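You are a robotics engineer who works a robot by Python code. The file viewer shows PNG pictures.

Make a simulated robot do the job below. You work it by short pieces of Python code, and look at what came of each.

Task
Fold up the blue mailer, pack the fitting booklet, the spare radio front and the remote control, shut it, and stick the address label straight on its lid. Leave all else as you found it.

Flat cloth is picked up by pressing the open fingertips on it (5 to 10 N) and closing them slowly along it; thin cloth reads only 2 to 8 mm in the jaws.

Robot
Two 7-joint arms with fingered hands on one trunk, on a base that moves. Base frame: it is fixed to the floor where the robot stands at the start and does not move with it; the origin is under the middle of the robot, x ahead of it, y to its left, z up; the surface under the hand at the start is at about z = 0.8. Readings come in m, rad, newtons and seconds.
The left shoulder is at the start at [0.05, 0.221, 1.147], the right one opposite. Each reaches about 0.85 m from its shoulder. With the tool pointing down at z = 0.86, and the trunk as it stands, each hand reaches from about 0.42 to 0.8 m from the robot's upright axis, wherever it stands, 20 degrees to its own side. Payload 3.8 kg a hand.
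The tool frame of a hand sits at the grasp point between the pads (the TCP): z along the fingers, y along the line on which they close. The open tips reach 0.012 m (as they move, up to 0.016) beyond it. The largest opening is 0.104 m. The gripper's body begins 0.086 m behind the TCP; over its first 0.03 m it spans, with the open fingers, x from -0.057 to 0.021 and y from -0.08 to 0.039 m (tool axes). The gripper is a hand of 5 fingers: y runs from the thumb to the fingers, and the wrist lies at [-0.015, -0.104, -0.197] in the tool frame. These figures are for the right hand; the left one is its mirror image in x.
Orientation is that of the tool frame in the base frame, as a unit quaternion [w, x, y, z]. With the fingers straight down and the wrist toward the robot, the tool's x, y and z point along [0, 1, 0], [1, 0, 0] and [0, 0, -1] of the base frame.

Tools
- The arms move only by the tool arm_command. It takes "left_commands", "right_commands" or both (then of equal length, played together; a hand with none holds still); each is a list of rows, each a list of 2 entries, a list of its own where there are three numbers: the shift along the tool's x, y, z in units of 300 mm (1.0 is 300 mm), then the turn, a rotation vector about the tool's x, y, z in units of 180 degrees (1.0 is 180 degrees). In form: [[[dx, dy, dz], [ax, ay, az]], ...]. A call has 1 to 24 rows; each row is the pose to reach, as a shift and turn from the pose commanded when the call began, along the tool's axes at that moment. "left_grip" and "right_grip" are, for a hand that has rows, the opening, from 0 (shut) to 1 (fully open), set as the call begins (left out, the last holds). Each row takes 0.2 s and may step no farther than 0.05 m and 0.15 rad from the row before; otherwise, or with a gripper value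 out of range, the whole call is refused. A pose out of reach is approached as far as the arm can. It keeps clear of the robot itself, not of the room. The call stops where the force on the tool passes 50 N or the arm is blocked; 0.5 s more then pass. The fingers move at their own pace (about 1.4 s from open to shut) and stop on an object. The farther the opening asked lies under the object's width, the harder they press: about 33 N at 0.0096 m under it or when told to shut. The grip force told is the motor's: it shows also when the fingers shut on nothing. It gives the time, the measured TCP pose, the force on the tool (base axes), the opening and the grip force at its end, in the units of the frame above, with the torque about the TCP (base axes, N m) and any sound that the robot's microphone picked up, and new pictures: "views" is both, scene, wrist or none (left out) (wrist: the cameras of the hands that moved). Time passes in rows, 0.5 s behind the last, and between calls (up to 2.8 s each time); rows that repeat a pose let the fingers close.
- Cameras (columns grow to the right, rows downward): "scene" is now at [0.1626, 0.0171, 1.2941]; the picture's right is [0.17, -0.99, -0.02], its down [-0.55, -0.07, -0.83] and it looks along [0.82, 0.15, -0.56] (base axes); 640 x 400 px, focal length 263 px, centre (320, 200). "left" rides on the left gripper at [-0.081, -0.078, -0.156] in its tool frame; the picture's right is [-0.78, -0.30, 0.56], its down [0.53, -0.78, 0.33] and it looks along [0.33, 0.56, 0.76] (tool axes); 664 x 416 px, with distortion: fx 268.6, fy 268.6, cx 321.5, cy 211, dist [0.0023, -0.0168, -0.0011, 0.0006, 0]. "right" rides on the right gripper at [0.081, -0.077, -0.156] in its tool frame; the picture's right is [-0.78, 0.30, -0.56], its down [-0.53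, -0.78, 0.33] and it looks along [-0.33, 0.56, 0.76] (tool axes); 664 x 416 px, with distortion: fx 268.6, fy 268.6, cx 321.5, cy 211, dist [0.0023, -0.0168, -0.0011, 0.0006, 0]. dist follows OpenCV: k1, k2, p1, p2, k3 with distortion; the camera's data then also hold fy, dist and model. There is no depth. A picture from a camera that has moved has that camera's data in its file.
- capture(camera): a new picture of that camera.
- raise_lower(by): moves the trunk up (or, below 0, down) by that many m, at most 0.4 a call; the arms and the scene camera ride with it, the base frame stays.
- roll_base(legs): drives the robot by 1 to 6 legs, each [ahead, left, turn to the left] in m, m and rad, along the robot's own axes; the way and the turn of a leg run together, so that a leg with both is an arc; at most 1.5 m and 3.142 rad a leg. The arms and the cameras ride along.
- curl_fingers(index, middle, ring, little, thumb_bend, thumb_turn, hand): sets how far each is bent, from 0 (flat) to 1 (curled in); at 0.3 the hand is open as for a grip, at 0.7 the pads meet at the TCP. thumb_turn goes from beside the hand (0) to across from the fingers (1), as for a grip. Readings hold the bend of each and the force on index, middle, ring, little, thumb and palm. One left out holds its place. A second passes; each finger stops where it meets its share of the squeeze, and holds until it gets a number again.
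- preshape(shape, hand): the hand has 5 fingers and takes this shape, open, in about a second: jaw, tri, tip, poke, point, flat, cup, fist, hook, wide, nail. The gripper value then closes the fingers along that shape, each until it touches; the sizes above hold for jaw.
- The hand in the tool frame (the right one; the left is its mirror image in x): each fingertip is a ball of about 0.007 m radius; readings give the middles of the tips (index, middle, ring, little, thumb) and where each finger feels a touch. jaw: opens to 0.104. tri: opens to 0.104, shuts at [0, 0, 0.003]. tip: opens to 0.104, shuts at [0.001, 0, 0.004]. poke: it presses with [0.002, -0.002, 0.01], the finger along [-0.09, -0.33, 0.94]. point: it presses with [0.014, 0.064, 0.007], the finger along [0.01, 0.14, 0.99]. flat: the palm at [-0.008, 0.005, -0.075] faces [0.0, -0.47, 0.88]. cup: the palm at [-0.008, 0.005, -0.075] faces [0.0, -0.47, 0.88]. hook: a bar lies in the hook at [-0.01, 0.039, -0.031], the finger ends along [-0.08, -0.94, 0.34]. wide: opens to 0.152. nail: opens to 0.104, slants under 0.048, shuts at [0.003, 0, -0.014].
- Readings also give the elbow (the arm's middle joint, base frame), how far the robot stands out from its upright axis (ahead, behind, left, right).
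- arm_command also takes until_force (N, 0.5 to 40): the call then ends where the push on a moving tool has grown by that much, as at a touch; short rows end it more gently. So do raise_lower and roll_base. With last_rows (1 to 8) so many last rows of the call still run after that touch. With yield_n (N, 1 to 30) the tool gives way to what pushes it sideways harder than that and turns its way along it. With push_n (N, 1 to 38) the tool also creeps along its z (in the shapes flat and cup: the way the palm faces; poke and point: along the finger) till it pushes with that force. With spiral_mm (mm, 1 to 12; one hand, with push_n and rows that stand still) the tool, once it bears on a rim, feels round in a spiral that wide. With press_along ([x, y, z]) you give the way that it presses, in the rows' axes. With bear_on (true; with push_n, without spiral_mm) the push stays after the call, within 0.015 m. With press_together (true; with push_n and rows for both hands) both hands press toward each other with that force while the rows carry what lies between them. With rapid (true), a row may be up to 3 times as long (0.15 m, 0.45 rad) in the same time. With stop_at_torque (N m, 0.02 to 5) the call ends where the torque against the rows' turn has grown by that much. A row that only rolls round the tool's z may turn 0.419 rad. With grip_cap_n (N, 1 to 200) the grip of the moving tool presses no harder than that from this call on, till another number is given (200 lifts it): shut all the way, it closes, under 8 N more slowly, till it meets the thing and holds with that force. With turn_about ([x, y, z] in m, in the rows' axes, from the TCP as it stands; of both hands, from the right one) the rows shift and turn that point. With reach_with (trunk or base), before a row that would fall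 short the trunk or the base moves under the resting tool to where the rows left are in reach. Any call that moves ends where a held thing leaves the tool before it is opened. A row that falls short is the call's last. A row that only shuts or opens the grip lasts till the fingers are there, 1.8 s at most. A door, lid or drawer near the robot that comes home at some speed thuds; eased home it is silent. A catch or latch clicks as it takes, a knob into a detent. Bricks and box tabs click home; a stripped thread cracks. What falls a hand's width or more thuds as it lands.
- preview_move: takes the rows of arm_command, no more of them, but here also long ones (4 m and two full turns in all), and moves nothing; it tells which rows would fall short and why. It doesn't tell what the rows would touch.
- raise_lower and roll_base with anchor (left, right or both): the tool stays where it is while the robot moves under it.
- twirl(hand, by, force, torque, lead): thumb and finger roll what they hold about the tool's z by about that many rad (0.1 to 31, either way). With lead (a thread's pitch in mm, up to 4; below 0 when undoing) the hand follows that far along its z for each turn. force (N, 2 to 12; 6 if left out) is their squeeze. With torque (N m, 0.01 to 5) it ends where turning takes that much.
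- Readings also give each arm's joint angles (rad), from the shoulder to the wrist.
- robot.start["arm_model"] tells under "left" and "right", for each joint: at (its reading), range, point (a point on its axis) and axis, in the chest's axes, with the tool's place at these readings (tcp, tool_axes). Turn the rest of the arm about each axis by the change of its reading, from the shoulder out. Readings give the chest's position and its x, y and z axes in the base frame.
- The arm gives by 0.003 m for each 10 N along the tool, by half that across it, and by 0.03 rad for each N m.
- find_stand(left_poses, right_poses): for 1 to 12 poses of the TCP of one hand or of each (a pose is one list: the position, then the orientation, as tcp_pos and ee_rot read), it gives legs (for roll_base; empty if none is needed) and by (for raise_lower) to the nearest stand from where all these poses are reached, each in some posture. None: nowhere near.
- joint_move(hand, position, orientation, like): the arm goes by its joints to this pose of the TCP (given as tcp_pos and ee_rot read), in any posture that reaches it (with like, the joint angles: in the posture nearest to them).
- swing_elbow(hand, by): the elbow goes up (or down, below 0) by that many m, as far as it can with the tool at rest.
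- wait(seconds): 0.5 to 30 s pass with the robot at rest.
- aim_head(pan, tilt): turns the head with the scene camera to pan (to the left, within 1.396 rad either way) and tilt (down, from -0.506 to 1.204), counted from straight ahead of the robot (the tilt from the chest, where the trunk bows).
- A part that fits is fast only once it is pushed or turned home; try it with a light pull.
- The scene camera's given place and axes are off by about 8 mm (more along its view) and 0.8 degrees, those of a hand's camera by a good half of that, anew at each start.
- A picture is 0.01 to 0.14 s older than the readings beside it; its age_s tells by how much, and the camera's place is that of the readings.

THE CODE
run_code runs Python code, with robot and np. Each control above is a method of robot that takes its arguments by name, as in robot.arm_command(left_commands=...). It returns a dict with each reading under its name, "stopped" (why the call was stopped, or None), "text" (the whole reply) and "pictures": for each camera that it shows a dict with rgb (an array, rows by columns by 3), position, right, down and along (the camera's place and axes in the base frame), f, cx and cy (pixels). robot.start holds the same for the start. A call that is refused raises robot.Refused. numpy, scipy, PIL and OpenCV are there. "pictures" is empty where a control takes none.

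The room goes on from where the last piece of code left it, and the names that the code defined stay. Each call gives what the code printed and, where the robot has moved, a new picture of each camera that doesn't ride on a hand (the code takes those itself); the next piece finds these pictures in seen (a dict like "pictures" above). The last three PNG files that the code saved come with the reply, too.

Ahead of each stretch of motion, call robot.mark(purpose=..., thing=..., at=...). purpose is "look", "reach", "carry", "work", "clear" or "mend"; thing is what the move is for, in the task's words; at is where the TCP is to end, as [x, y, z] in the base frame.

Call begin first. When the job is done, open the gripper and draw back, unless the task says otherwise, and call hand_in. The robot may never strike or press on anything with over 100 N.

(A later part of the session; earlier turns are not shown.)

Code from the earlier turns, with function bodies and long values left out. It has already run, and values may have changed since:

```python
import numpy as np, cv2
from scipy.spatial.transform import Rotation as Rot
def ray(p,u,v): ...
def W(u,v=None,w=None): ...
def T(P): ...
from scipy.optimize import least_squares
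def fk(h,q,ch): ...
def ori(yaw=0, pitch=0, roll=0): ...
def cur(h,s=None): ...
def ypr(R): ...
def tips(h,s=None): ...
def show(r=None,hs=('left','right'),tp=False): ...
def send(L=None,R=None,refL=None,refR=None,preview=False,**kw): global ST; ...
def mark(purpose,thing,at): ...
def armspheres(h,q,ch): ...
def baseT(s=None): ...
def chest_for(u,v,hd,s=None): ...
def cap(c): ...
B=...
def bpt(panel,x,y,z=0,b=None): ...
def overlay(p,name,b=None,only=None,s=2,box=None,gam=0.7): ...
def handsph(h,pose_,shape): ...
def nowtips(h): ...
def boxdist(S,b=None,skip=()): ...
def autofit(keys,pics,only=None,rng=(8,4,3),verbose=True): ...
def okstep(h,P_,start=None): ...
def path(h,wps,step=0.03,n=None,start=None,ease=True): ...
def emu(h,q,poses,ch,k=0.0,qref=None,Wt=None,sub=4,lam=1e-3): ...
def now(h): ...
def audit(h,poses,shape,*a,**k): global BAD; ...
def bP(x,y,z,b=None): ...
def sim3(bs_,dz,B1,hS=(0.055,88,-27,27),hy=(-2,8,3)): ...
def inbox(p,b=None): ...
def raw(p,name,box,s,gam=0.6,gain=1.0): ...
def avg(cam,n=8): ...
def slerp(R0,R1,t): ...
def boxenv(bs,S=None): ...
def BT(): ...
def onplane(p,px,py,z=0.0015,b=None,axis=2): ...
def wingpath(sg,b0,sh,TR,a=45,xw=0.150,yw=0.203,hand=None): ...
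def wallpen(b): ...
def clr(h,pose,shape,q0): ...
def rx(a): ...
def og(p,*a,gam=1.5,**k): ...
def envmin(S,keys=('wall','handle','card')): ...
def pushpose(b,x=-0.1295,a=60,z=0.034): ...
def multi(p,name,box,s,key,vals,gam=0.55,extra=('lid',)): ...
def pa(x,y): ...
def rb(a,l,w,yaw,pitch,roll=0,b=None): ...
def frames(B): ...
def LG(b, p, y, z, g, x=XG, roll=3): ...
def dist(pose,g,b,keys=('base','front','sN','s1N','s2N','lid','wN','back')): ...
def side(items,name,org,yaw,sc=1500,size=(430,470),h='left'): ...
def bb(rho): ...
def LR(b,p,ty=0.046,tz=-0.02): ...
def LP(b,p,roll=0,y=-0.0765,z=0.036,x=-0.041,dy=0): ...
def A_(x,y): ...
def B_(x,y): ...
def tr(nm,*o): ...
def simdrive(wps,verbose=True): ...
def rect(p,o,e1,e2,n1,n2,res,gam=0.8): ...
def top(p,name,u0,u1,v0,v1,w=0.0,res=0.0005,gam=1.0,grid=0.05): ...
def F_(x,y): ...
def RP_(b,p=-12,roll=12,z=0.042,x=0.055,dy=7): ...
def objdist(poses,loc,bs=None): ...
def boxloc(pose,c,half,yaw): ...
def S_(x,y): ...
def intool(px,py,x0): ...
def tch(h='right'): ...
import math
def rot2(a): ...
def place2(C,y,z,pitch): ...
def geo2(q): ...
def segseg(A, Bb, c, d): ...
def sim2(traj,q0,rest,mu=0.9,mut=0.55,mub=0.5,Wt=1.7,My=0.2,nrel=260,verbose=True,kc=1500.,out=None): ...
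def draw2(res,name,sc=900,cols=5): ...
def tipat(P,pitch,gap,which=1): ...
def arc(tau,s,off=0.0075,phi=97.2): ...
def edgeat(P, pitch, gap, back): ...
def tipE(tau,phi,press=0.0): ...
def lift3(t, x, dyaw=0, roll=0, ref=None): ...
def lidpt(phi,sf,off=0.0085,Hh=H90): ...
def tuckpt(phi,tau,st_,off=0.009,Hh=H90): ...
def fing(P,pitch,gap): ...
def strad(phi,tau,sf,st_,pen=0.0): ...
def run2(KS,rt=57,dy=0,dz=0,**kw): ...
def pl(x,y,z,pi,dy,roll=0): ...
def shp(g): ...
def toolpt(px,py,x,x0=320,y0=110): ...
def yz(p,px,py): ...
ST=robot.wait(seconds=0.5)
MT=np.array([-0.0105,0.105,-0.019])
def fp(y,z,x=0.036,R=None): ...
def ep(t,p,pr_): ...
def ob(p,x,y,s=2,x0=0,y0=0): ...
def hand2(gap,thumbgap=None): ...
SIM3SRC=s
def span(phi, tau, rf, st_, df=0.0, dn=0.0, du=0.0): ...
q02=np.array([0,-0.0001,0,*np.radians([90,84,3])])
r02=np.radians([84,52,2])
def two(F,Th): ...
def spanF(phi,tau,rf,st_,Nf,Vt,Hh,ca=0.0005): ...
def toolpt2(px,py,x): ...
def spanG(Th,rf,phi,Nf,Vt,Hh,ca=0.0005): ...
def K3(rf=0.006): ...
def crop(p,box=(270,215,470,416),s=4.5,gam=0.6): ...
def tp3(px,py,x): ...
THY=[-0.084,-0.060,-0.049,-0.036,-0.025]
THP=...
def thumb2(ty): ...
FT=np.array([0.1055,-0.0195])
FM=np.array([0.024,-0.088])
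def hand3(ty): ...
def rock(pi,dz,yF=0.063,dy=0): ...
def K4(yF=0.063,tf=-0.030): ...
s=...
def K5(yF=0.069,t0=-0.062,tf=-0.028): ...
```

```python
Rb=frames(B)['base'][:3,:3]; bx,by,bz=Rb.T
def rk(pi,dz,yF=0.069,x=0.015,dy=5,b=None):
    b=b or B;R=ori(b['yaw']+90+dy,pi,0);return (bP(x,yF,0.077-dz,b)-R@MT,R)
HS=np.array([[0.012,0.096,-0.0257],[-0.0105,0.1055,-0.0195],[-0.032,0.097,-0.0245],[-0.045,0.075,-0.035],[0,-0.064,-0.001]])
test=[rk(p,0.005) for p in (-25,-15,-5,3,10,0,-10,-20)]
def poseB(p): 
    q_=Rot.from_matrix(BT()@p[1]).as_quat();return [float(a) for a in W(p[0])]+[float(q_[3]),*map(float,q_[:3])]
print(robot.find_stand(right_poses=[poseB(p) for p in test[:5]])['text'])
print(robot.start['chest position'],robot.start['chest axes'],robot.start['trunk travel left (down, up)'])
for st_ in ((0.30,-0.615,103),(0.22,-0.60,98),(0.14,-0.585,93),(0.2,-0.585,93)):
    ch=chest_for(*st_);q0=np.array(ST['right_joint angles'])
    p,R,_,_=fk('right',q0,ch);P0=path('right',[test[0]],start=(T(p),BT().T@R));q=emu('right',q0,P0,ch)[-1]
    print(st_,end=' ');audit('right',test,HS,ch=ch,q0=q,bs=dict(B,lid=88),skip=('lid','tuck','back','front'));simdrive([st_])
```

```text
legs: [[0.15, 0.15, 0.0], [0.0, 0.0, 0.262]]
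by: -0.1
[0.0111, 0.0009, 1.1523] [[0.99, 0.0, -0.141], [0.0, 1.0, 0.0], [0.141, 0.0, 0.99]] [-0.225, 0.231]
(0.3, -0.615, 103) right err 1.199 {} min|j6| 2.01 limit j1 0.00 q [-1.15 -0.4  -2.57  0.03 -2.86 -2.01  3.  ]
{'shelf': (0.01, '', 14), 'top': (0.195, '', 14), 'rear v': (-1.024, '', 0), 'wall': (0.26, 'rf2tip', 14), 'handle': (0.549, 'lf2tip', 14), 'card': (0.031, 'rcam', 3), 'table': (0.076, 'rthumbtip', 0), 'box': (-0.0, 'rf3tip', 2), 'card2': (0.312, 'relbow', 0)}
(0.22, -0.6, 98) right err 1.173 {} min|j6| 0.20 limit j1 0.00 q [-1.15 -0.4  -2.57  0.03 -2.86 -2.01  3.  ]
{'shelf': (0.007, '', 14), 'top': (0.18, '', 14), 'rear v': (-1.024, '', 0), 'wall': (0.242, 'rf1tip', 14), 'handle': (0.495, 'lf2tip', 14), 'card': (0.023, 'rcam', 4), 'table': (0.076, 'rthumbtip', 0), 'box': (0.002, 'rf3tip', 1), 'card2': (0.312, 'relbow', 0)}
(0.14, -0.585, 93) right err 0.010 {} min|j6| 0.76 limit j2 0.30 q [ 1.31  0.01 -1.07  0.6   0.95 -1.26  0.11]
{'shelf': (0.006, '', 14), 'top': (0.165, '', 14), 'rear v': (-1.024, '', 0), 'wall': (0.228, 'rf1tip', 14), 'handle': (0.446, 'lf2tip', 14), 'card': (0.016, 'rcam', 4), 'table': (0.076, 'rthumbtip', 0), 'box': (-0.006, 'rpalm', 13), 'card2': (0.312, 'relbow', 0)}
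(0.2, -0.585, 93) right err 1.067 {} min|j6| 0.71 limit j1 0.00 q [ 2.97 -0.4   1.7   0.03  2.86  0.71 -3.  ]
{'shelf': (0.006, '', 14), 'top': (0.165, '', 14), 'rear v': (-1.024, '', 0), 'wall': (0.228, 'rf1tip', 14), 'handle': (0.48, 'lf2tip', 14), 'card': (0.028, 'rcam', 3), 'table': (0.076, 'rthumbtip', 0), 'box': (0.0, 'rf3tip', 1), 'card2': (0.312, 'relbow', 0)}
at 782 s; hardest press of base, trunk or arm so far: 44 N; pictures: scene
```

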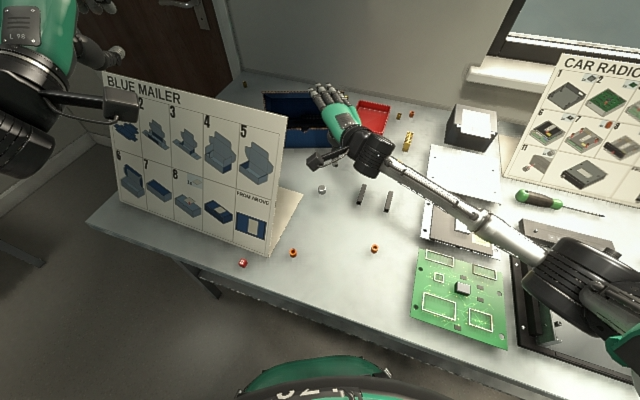

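```python
STD=(0.24,-0.625,100.)
TT=np.array([0,-0.064,-0.001])
def tp(x,y,z,pi,dy=8,roll=3,b=None):
    b=b or B;R=ori(b['yaw']+90+dy,pi,roll);return (bP(x,y,z,b)-R@TT,R)
def ride(pose,frm,to):
    Rz=Rot.from_euler('z',to[2]-frm[2],degrees=True).as_matrix();return (np.r_[to[:2],0]+Rz@(pose[0]-np.r_[frm[:2],0]),Rz@pose[1])
b50=dict(B,lid=40,tuck=4)
PL0=tp(0.045,-0.085,0.265,18);Ppre=ride(PL0,np.array(STD),baseT());print(Ppre[0],ypr(Ppre[1]),inbox(Ppre[0]))
c0=cur('right')
PUp=path('right',[(c0[0]+0.018*by+0.03*bz,c0[1]),(c0[0]+0.035*by+0.07*bz,slerp(c0[1],Ppre[1],0.15)),(c0[0]*0.35+Ppre[0]*0.65+0.015*bz-0.01*by,slerp(c0[1],Ppre[1],0.65)),Ppre],step=0.03)
print(len(PUp));S,q=audit('right',PUp,nowtips('right'),bs=b50,other=now('left'))
for i,p in enumerate(PUp): print(i,inbox(p[0]).round(3),{k:v for k,v in boxdist(handsph('right',p,nowtips('right')),b50,()).items() if v[0]<0.025})
ch=chest_for(*STD);bD=dict(B,u=B['u']-0.05*by[0],v=B['v']-0.05*by[1])
Lr=ride(cur('left'),baseT(),np.array(STD));print('left',Lr[0]);SLr=[s_ for s_ in armspheres('left',np.array(ST['left_joint angles']),ch) if s_[2] in('upper','elbow','fore')]+handsph('left',Lr,nowtips('left'))
def thumbpath(K,b0=None,**kw):
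    out=[];bs=[];b0=b0 or B
    for phi,s_,pi,dr in K:
        b=dict(b0,u=b0['u']-dr*by[0],v=b0['v']-dr*by[1],back=90,lid=90-phi,tuck=4);P=tuckpt(phi,4,s_);out.append(tp(0.045,P[0],P[1]-0.0015,pi,b=b,**kw));bs.append(b)
    return out,bs
PT,bs=thumbpath([(58,0.03,16,0),(50,0.03,14,0),(42,0.03,11,0.012),(34,0.03,8,0.028),(26,0.03,4,0.042),(18,0.03,0,0.05)])
tst=PT+[rk(p,0.005,x=0.025,dy=7,b=bD) for p in (-8,0,9,0,-10,-20)]
S,q2=audit('right',tst,HS,ch=ch,q0=q,bs=bs+[dict(bD,lid=88)]*6,skip=('lid','tuck','back','front'),other=SLr)
boxenv([dict(bD,back=92,lid=88,tuck=t) for t in (0,30,60)])
simdrive([STD])
```

```text
[ 0.15410202 -0.00851433  0.28530023] [135.4  18.    3. ] [ 0.00446914 -0.09553886  0.28380023]
8
right err 0.000 {'tuck': (0.0, 'f2tip', 1), 'card': (0.023, 'cam', 2)} min|j6| 0.63 limit j2 0.77 q [ 1.31  0.37 -0.95  1.28  0.75 -1.02  0.46]
0 [ 0.05  -0.143  0.133] {'tuck': (0.007, 'f1tip')}
1 [ 0.05  -0.13   0.157] {'tuck': (0.0, 'f2tip')}
2 [ 0.051 -0.119  0.181] {'tuck': (0.02, 'f3tip')}
3 [ 0.043 -0.119  0.205] {}
4 [ 0.028 -0.125  0.228] {}
5 [ 0.016 -0.122  0.251] {}
6 [ 0.008 -0.108  0.272] {}
7 [ 0.004 -0.096  0.284] {}
left [-0.08093569 -0.12454782  0.3899    ]
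right err 0.000 {} min|j6| 0.78 limit j2 0.45 q [ 1.31  0.05 -1.1   0.64  0.95 -1.27  0.21]
box {'rib': (0.049, 0), 'post': (0.063, 2), 'wall': (0.218, 2), 'handle': (0.464, 2), 'card': (0.158, 0)}
{'shelf': (0.023, '', 0), 'top': (0.205, '', 14), 'rear v': (-1.024, '', 3), 'wall': (0.268, 'rf2tip', 14), 'handle': (0.524, 'lf2tip', 14), 'card': (0.019, 'rcam', 7), 'table': (0.076, 'rthumbtip', 0), 'box': (0.002, 'rf3tip', 2), 'card2': (0.312, 'relbow', 0)}
at 782 s; hardest press of base, trunk or arm so far: 44 N; pictures: none, as the robot has not moved
```

```python
mark('mend','blue mailer lid',PL0[0])
r=send(R=PUp,views='wrist');cmd=PUp[-1];show(hs=('right',))
pr=cap('right');ps=cap('scene')
B.update(lid=40,tuck=4)
autofit(['u','v','yaw','back','lid','tuck'],[pr,ps],only=['front','tuck','sN','sF','lid'],rng=(12,8,5,3))
overlay(pr,'a.png',only=['base','front','back','sN','sF','lid','tuck','wN','wF'])
overlay(ps,'b.png',only=['base','front','back','sN','sF','lid','tuck','wN','wF'],s=5,box=(230,20,420,190))
legs=simdrive([STD]);print(legs)
```

```text
t 784.7 stopped: None []
  right [ 0.1533 -0.0068  0.2834] [135.2  17.5   2.9] F [ 0.4 -0.3 -0.4] gap 0.1652 ff [0.0, 0.0, 0.0, 0.0, 0.0, 0.0] elb [ 0.56 -0.25  0.34] []
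{'u': 0.117, 'v': 0.0775, 'yaw': 20.9, 'back': 83.4, 'lid': 43.5, 'tuck': 9.2} n [134, 120] med 0.48
{'shelf': (0.023, '', 0), 'top': (0.205, '', 14), 'rear v': (-1.024, '', 3), 'wall': (0.189, 'rf2tip', 14), 'handle': (0.52, 'rf0tip', 13), 'card': (0.075, 'lthumb', 10), 'table': (0.26, 'lelbow', 14), 'box': (0.06, 'rthumbtip', 14), 'card2': (0.272, 'relbow', 0)}
[[0.08484829609962827, 0.16992016528363643, -0.2858501514979156]]
at 785 s; hardest press of base, trunk or arm so far: 44 N; pictures: scene, a.png, b.png
```

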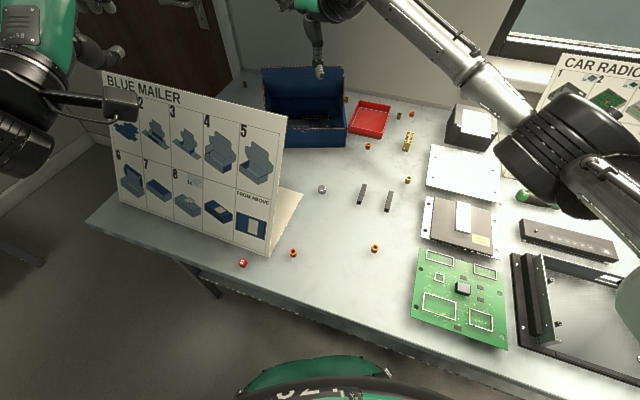

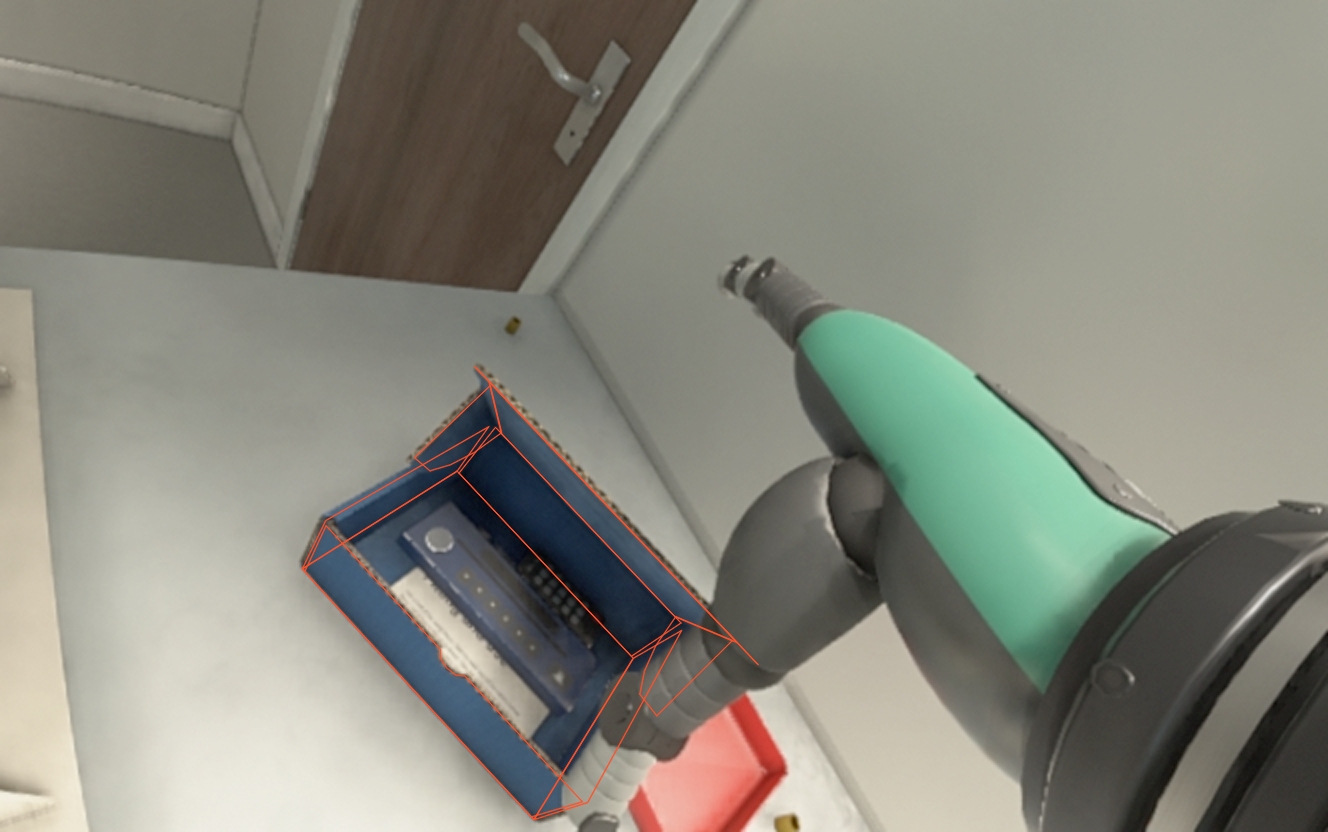

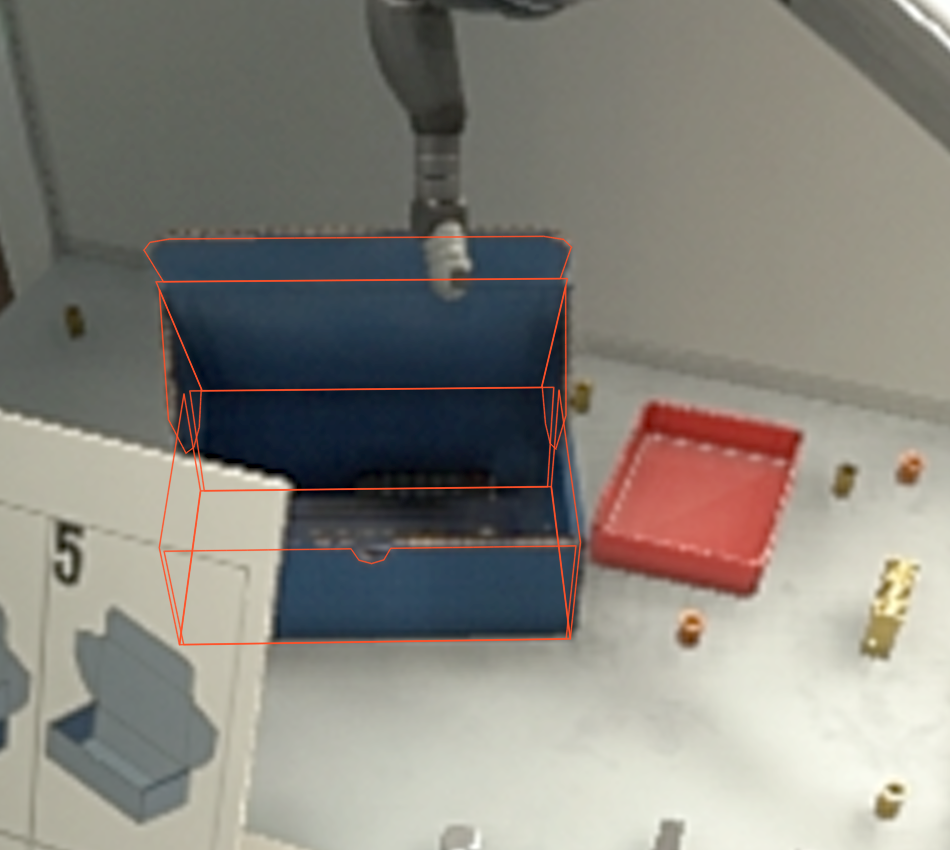

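```python
for q_ in [(450,503),(403,535),(555,713),(597,660)]: print(onplane(pr,q_[0]/2-.25,q_[1]/2-.25,0.024).round(4))
ST=robot.roll_base(legs=legs);print(ST['stopped'],baseT())
ST=robot.curl_fingers(thumb_bend=0.25,hand='right');show();print(nowtips('right'),ST['right_bend'])
pr=avg('right',2);ps=avg('scene',2);pl=avg('left',2)
overlay(pr,'a.png',only=['base','front','back','sN','sF','lid','tuck','wN','wF'])
overlay(pl,'b.png',only=['base','front','back','sN','sF','lid','tuck','wN','wF'])
overlay(ps,'c.png',only=['base','front','back','sN','sF','lid','tuck','wN','wF'])
```

```text
[-0.0909  0.0301  0.024 ]
[-0.0911 -0.0182  0.024 ]
[ 0.0813 -0.026   0.024 ]
[0.0848 0.0299 0.024 ]
None [ 0.24201199 -0.62819658 99.70493542]
t 787.7 stopped: None []
  left [-0.0825 -0.1262  0.3912] [97.9 61.9 -0. ] F [ 0.2 -0.3 -0.1] gap 0.0384 ff [0.0, 0.0, 0.1, 0.0, 0.0, 0.0] elb [-0.24 -0.6   0.27] [('left_mean force', [-0.17, 0.13, 0.11])]
  right [0.1578 0.0718 0.2836] [119.1  17.8   3. ] F [ 0.2 -0.2  0.5] gap 0.1461 ff [0.1, 0.1, 0.0, 0.0, 0.0, 0.0] elb [ 0.48 -0.27  0.34] [('right_mean force', [-0.02, 0.12, 0.29])]
[[ 0.0119  0.0964 -0.0248]
 [-0.0107  0.1054 -0.0209]
 [-0.0339  0.098  -0.0238]
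 [-0.0457  0.0772 -0.0373]
 [-0.0182 -0.0612 -0.0017]] [0.0, 0.0, 0.0, 0.0, 0.29, 1.0]
at 788 s; hardest press of base, trunk or arm so far: 44 N; pictures: scene, a.png, b.png, c.png
```

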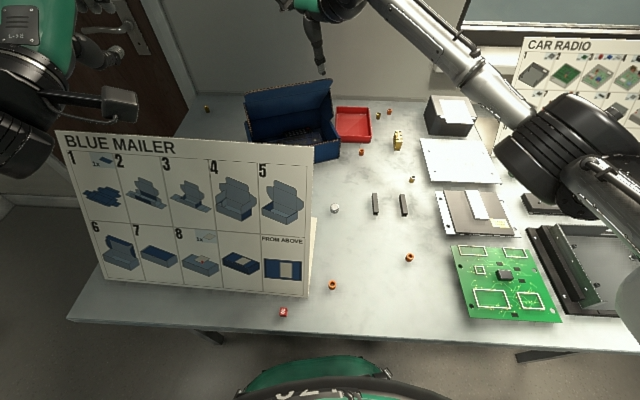

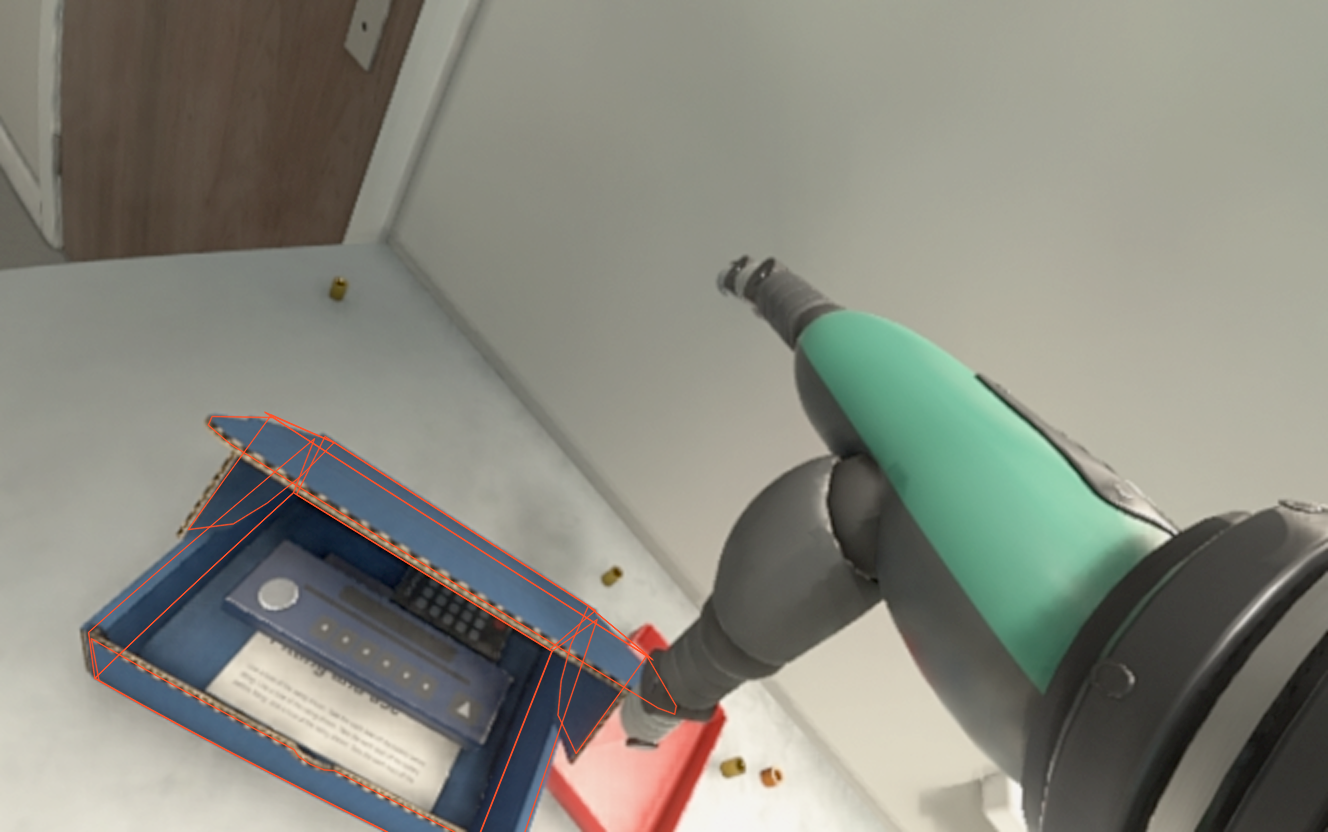

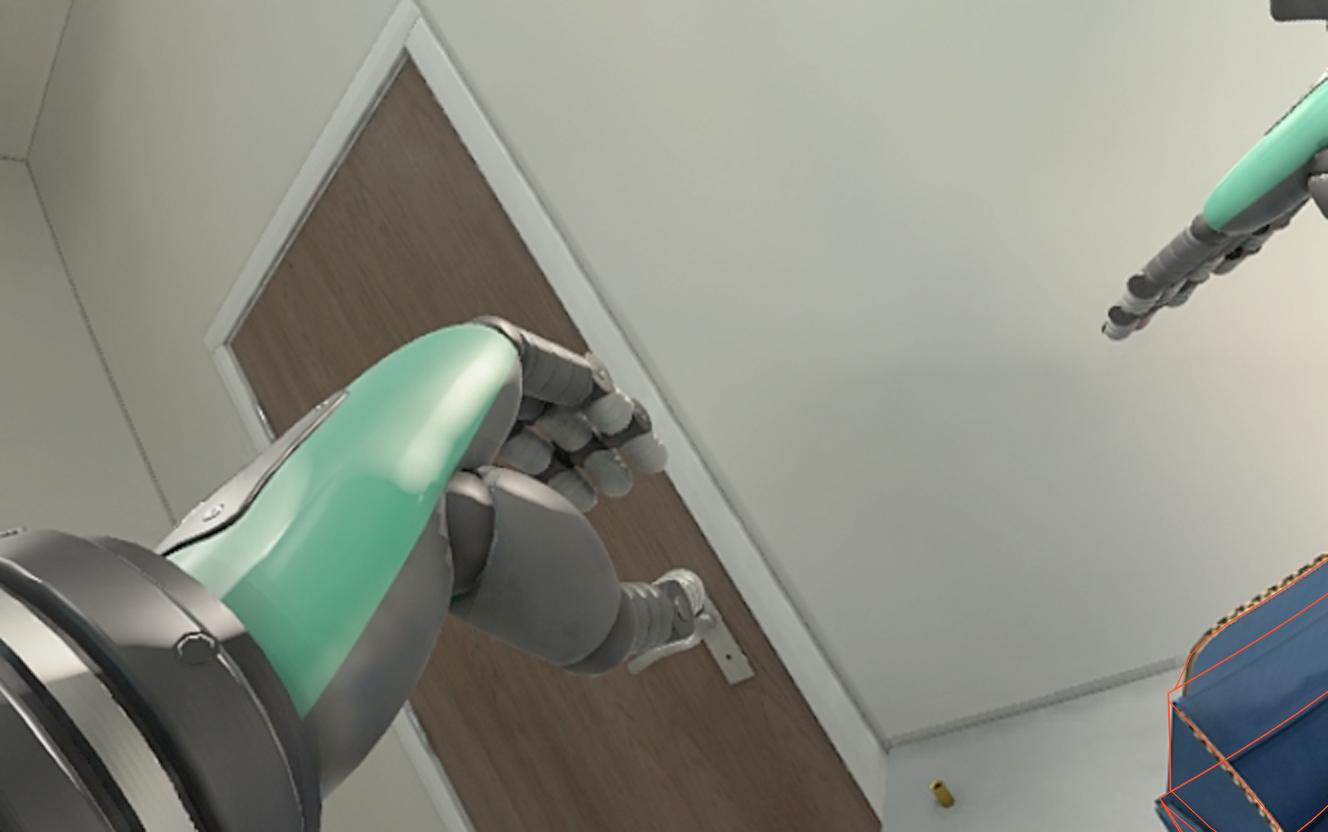

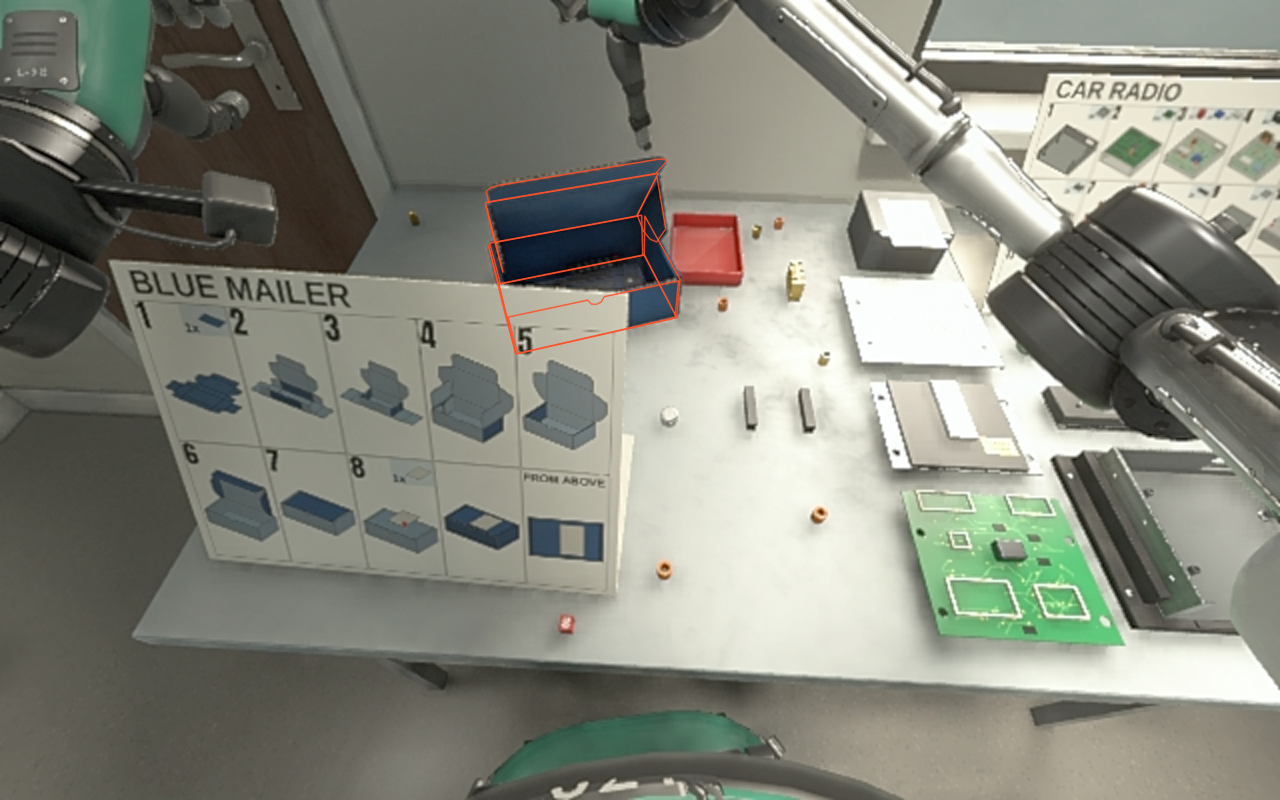

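```python
pr=avg('right',2)
autofit(['u','v','yaw','back','lid','tuck'],[pr,ps],only=['front','tuck','sN','sF','lid'],rng=(6,4,3))
Rb=frames(B)['base'][:3,:3]; bx,by,bz=Rb.T
print(inbox(bpt('tuck',0,0.2885,0)),inbox(bpt('tuck',0,0.3535,0)),[inbox(t).round(3).tolist() for t in tips('right')])
raw(pr,'a.png',(270,215,470,416),4)
TT=np.array([-0.016,-0.063,-0.002])
def thumbpath(K,b0=None,**kw):
    out=[];bs=[];b0=b0 or B
    for phi,s_,pi,dr,bk in K:
        b=dict(b0,u=b0['u']-dr*by[0],v=b0['v']-dr*by[1],back=bk,lid=180-bk-phi,tuck=9);Hh=np.array([0.075+0.0685*math.cos(math.radians(bk)),0.07]);P=tuckpt(phi,9,s_,Hh=Hh);out.append(tp(0.03,P[0],P[1]-0.0015,pi,dy=4,b=b,**kw));bs.append(b)
    return out,bs
PT,bs=thumbpath([(60,0.028,16,0,84),(54,0.028,15,0,84),(47,0.028,13,0.004,88),(41,0.028,11,0.014,90),(35,0.028,9,0.026,90),(29,0.028,6,0.038,90),(23,0.028,3,0.047,90),(17,0.028,0,0.05,90)])
HS=nowtips('right');print(okstep('right',PT))
S,q2=audit('right',PT,HS,bs=bs,other=now('left'))
for p in PT: print(inbox(p[0]+p[1]@TT).round(3),inbox(p[0]+p[1]@MT).round(3))
send(R=PT,preview=True)
```

```text
{'u': 0.1194, 'v': 0.0777, 'yaw': 20.6, 'back': 82.4, 'lid': 45.6, 'tuck': 4.8} n [125, 106] med 0.74
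[-1.00532654e-17 -5.20479109e-03  1.82195649e-01] [-2.64717151e-17 -4.93889369e-02  2.29869135e-01] [[0.012, 0.063, 0.336], [0.033, 0.076, 0.334], [0.057, 0.071, 0.333], [0.073, 0.05, 0.339], [0.06, -0.075, 0.264]]
False
right err 0.000 {'tuck': (-0.001, 'thumbtip', 5)} min|j6| 0.75 limit j2 0.34 q [ 1.14  0.31 -1.05  1.24  0.72 -1.13  0.57]
[ 0.03  -0.001  0.221] [0.017 0.155 0.284]
[ 0.03  -0.017  0.212] [0.017 0.141 0.272]
[ 0.03  -0.042  0.199] [0.016 0.117 0.253]
[ 0.03  -0.067  0.186] [0.016 0.094 0.235]
[ 0.03  -0.091  0.172] [0.015 0.072 0.215]
[ 0.03  -0.113  0.157] [0.015 0.052 0.192]
[ 0.03  -0.13   0.141] [0.014 0.036 0.167]
[ 0.03  -0.14   0.124] [0.014 0.027 0.141]
every row is in reach
right fingertips at the last pose, as now bent (base frame): [[0.833, 0.021, 0.95], [0.856, 0.028, 0.943], [0.878, 0.018, 0.946], [0.889, -0.004, 0.959], [0.843, -0.138, 0.925]]
at 788 s; hardest press of base, trunk or arm so far: 44 N; pictures: scene, a.png
```

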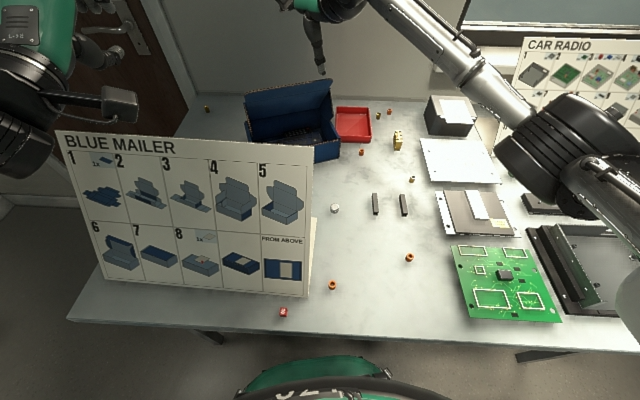

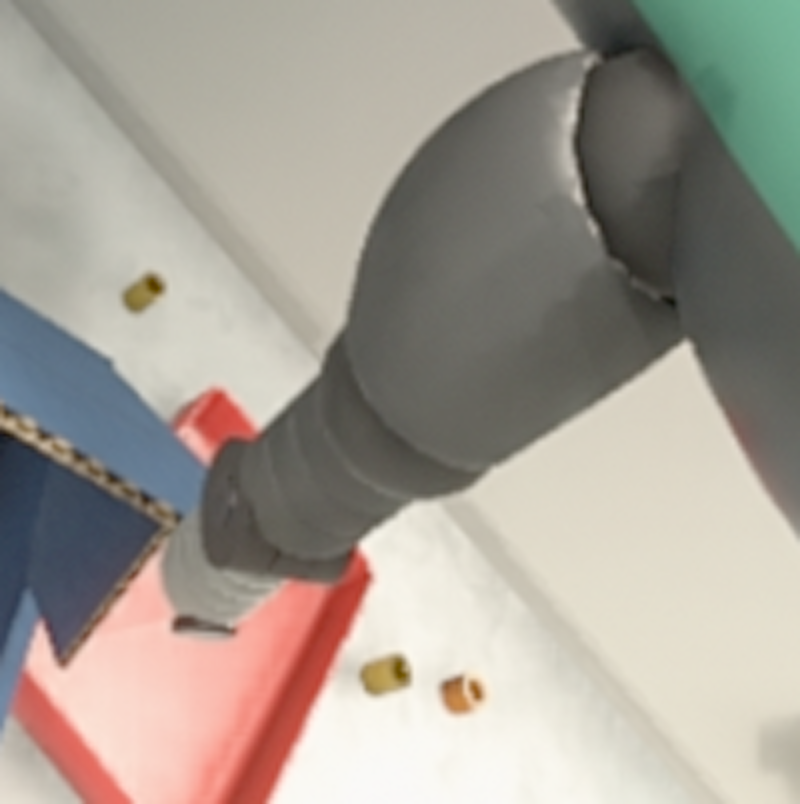

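```python
def thumbpath(K,b0=None,x=0.018,**kw):
    out=[];bs=[];b0=b0 or B
    for phi,s_,pi,dr,bk in K:
        b=dict(b0,u=b0['u']-dr*by[0],v=b0['v']-dr*by[1],back=bk,lid=180-bk-phi,tuck=5);Hh=np.array([0.075+0.0685*math.cos(math.radians(bk)),0.07]);P=tuckpt(phi,5,s_,Hh=Hh);out.append(tp(x,P[0],P[1]-0.0015,pi,dy=4,b=b,**kw));bs.append(b)
    return out,bs
PT,bs=thumbpath([(57,0.026,16,0,83),(52,0.026,15,0,83),(47,0.026,13,0.003,87),(42,0.026,11,0.010,90),(37,0.026,9,0.020,90),(32,0.026,7,0.030,90),(27,0.026,5,0.040,90),(22,0.026,3,0.047,90),(17,0.026,1,0.05,90)])
PA=[tp(0.052,-0.06,0.262,17.5,dy=7),tp(0.035,-0.032,0.255,17,dy=6),tp(0.022,-0.012,0.236,16.5,dy=4.5)]
print(okstep('right',PA+PT));S,q2=audit('right',PA+PT,HS,bs=[B]*3+bs,other=now('left'));assert not BAD
mark('work','blue mailer lid',PT[-1][0])
r=send(R=PA+PT,grip_cap_n=12);cmd=PT[-1];show(hs=('right',));print(nowtips('right'),ST['right_bend'])
Bk=dict(B);B.update(bs[-1])
pr=cap('right');ps=cap('scene');pl=cap('left')
overlay(pr,'a.png',only=['base','front','back','sN','sF','lid','tuck','wN','wF'])
overlay(pl,'b.png',only=['base','front','back','sN','sF','lid','tuck','wN','wF'])
```

```text
True
right err 0.000 {'tuck': (-0.001, 'thumbtip', 9)} min|j6| 0.76 limit j2 0.34 q [ 1.14  0.29 -1.05  1.23  0.69 -1.12  0.59]
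t 790.6 stopped: None []
  right [0.1449 0.0053 0.1249] [114.2   0.9   3. ] F [-0.4 -0.3  0.5] gap 0.1435 ff [0.1, 0.0, 0.1, 0.0, 0.9, 0.0] elb [ 0.47 -0.29  0.29] [('right_touch', [None, None, None, None, [-0.0221, -0.0568, 0.0045]])]
[[ 0.0119  0.0964 -0.0248]
 [-0.0107  0.1054 -0.0209]
 [-0.0339  0.098  -0.0238]
 [-0.0457  0.0772 -0.0373]
 [-0.0216 -0.057  -0.0015]] [0.0, 0.0, 0.0, 0.0, 0.28, 1.0]
at 791 s; hardest press of base, trunk or arm so far: 44 N; pictures: scene, a.png, b.png
```

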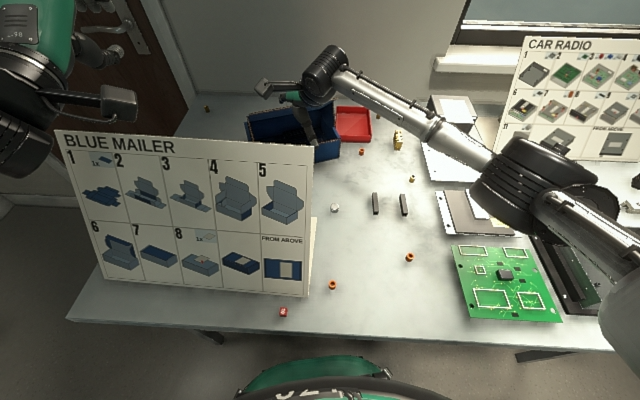

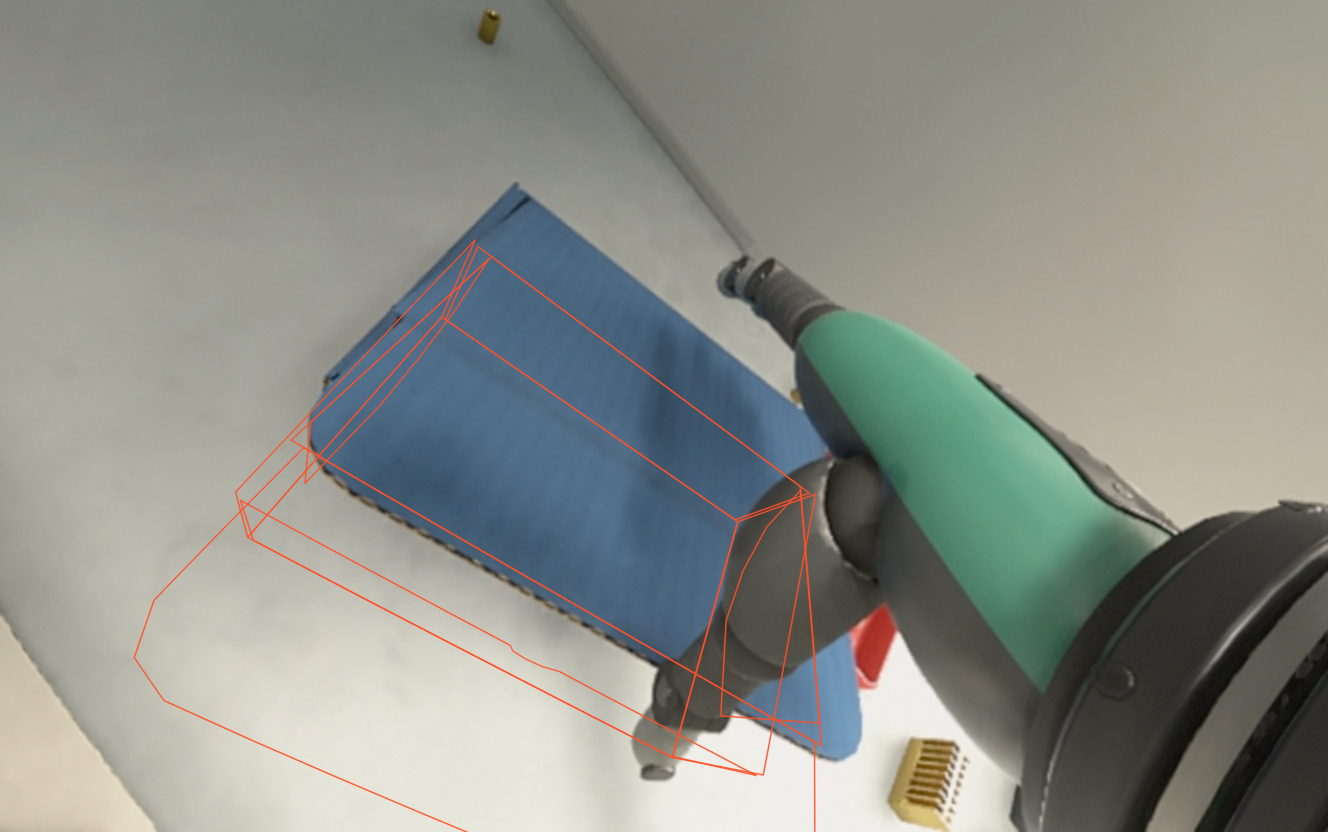

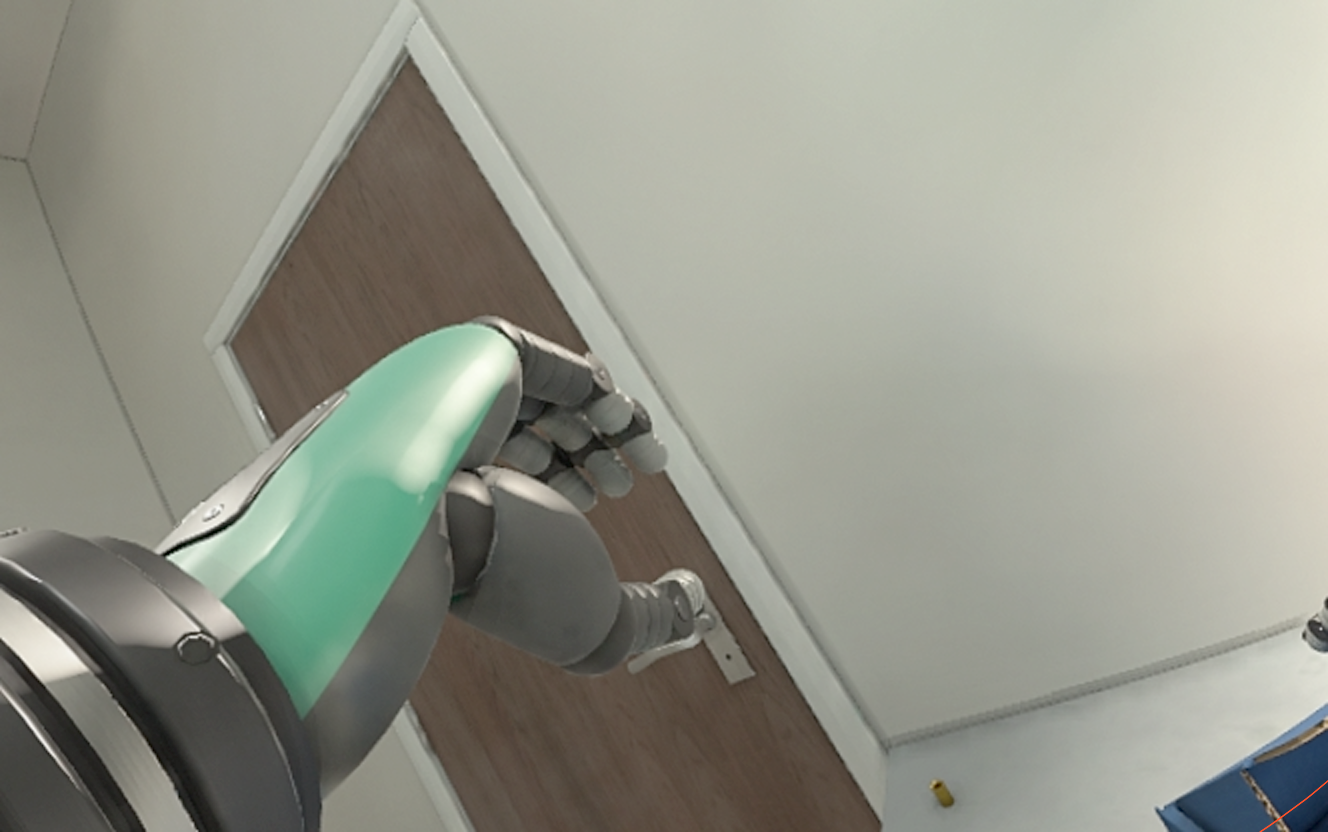

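```python
B.update(Bk);B.update(back=90,lid=64,tuck=5)
autofit(['u','v','yaw','lid','tuck'],[pr,ps,pl],only=['front','tuck','sN','sF','lid'],rng=(10,6,4,3))
Rb=frames(B)['base'][:3,:3]; bx,by,bz=Rb.T
print(inbox(bpt('tuck',0,0.2885,0)),inbox(bpt('tuck',0,0.3535,0)),[inbox(t).round(3).tolist() for t in tips('right')])
overlay(pr,'a.png',only=['base','front','back','sN','sF','lid','tuck','wN','wF'])
overlay(ps,'b.png',only=['base','front','back','sN','sF','lid','tuck','wN','wF'],s=6,box=(220,60,400,190))
```

```text
{'u': 0.1213, 'v': 0.081, 'yaw': 20.8, 'lid': 55.1, 'tuck': 48.6} n [28, 88, 15] med 0.7
[ 6.16844657e-18 -4.39139522e-02  1.51472718e-01] [ 1.24235277e-17 -1.07054367e-01  1.36036139e-01] [[-0.021, 0.016, 0.15], [0.001, 0.026, 0.145], [0.024, 0.02, 0.147], [0.038, 0.0, 0.159], [0.02, -0.135, 0.123]]
at 791 s; hardest press of base, trunk or arm so far: 44 N; pictures: a.png, b.png
```

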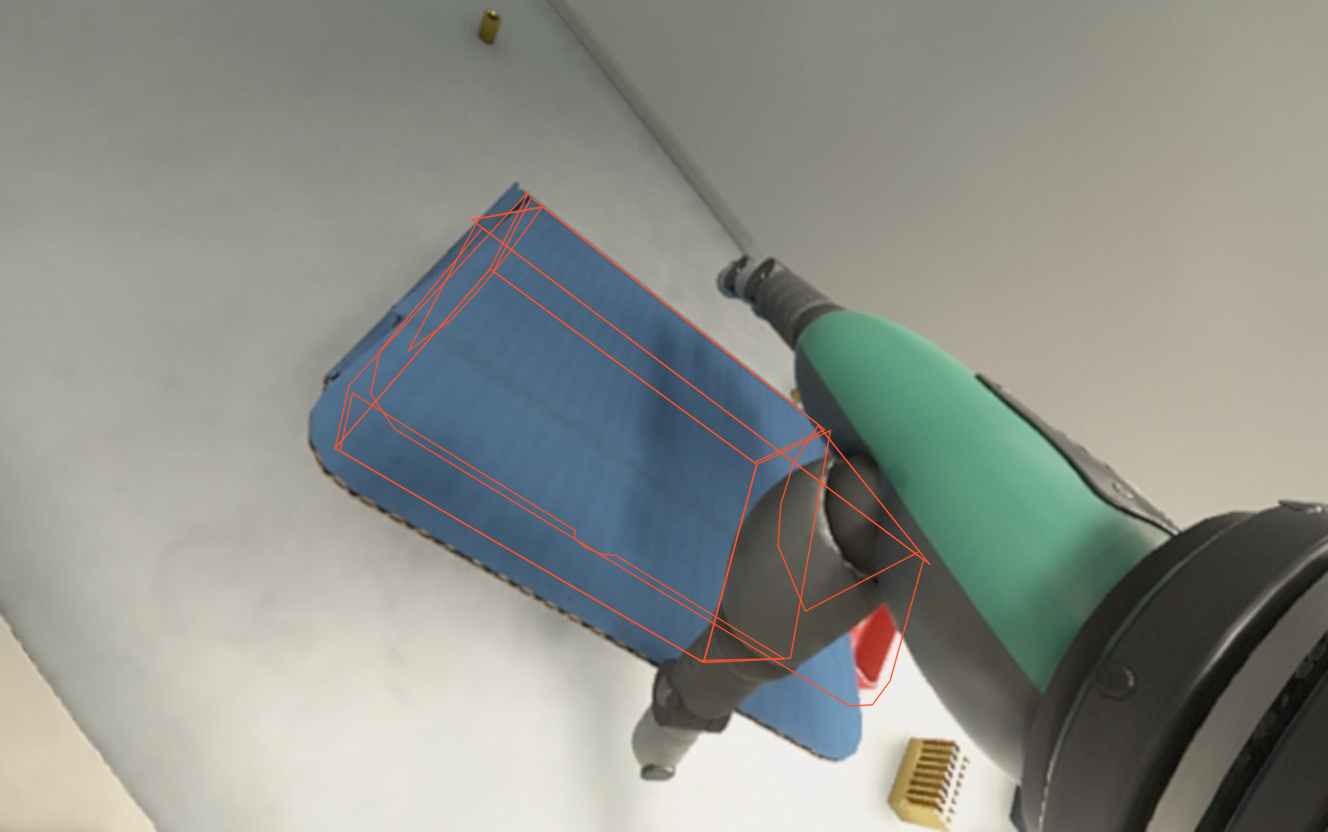

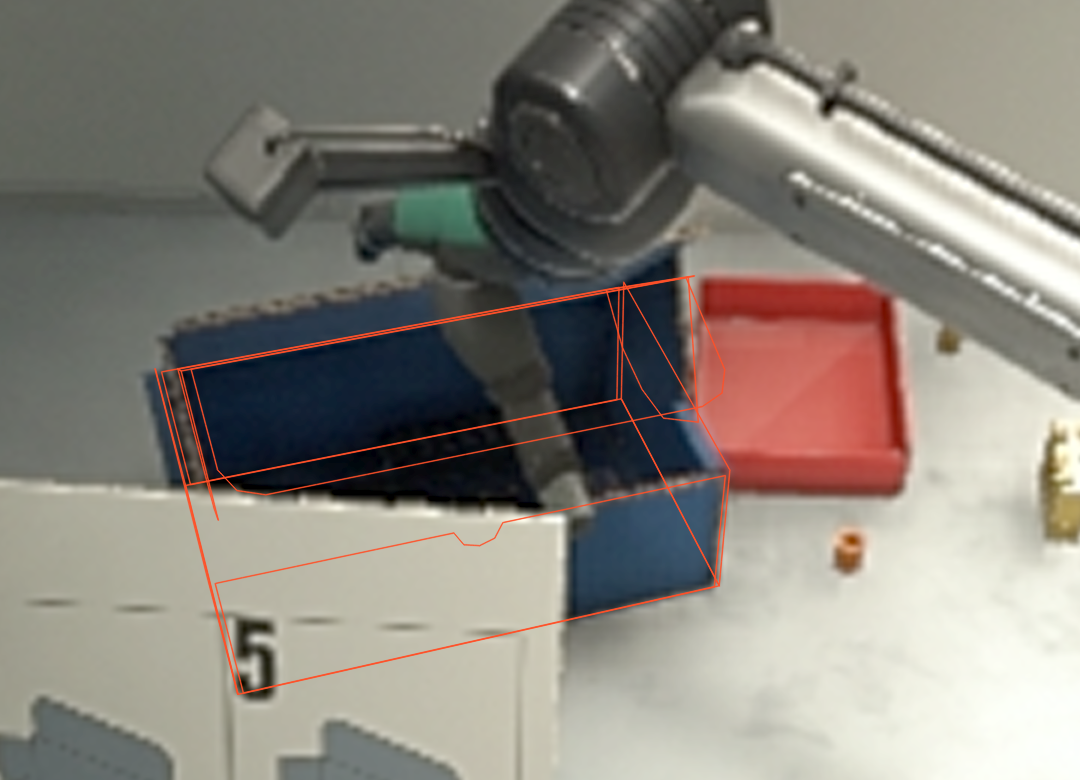

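```python
def linefit(keys,obs,b0=None):
    # obs: (picture, px, py, panel, point a, point b): the pixel lies on the image of line a-b
    b0=dict(b0 or B)
    def f(x):
        b=dict(b0,**dict(zip(keys,x)));r=[]
        for p,px,py,k,a,c in obs:
            o=T(p['position']);d=BT().T@ray(p,px,py);A,C=bpt(k,*a,b=b),bpt(k,*c,b=b);n=np.cross(A-o,C-o);r.append(265*d@n/np.linalg.norm(n)/np.linalg.norm(d))
        return np.array(r)
    r=least_squares(f,[b0[k] for k in keys],x_scale=[0.001 if k in 'uvw' else 1 for k in keys]);print(dict(zip(keys,r.x.round(4))),r.fun.round(1));return dict(b0,**dict(zip(keys,map(float,r.x))))
B.update(Bk);B.update(back=90,lid=58,tuck=5)
CR=('lid',(-.1,.2885,-.0015),(.1,.2885,-.0015));ED=('tuck',(-.1,.3535,0),(.1,.3535,0));HG=('lid',(-.1,.1435,-.0015),(.1,.1435,-.0015));SN=('tuck',(-.103,.29,-.0015),(-.103,.33,-.0015));SF=('tuck',(.103,.29,-.0015),(.103,.33,-.0015));FB=('front',(-.1,-.075,-.0015),(.1,-.075,-.0015))
obs=[ob(pr,440,340)+CR,ob(pr,700,508)+CR,ob(pr,380,512)+ED,ob(pr,630,648)+ED,ob(pr,790,740)+ED,ob(pr,560,220)+HG,ob(pr,780,392)+HG,ob(pr,360,358)+SN,ob(pr,856,690)+SF,ob(ps,200,322,6,220,60)+ED,ob(ps,420,283,6,220,60)+ED,ob(ps,600,614,6,220,60)+FB,ob(ps,710,588,6,220,60)+FB]
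B.update(linefit(['u','v','yaw','lid','tuck'],obs))
Rb=frames(B)['base'][:3,:3]; bx,by,bz=Rb.T
print(inbox(bpt('tuck',0,0.2885,0)),inbox(bpt('tuck',0,0.3535,0)),[inbox(t).round(3).tolist() for t in tips('right')])
overlay(pr,'a.png',only=['base','front','back','sN','sF','lid','tuck','wN','wF'])
overlay(ps,'b.png',only=['base','front','back','sN','sF','lid','tuck','wN','wF'],s=6,box=(220,60,400,190))
```

```text
{'u': np.float64(0.1239), 'v': np.float64(0.0666), 'yaw': np.float64(19.9324), 'lid': np.float64(66.7923), 'tuck': np.float64(-4.5693)} [ -0.2  -4.9   7.8   3.6   2.6  -6.1  -7.6  -3.2   9.5 -26.7 -26.6  -4.   -4.3]
[-7.03058175e-18 -5.82669333e-02  1.25639518e-01] [ 9.40858847e-18 -1.15776862e-01  1.55931565e-01] [[-0.019, 0.03, 0.15], [0.003, 0.041, 0.145], [0.027, 0.035, 0.147], [0.041, 0.015, 0.159], [0.025, -0.12, 0.123]]
at 791 s; hardest press of base, trunk or arm so far: 44 N; pictures: a.png, b.png
```

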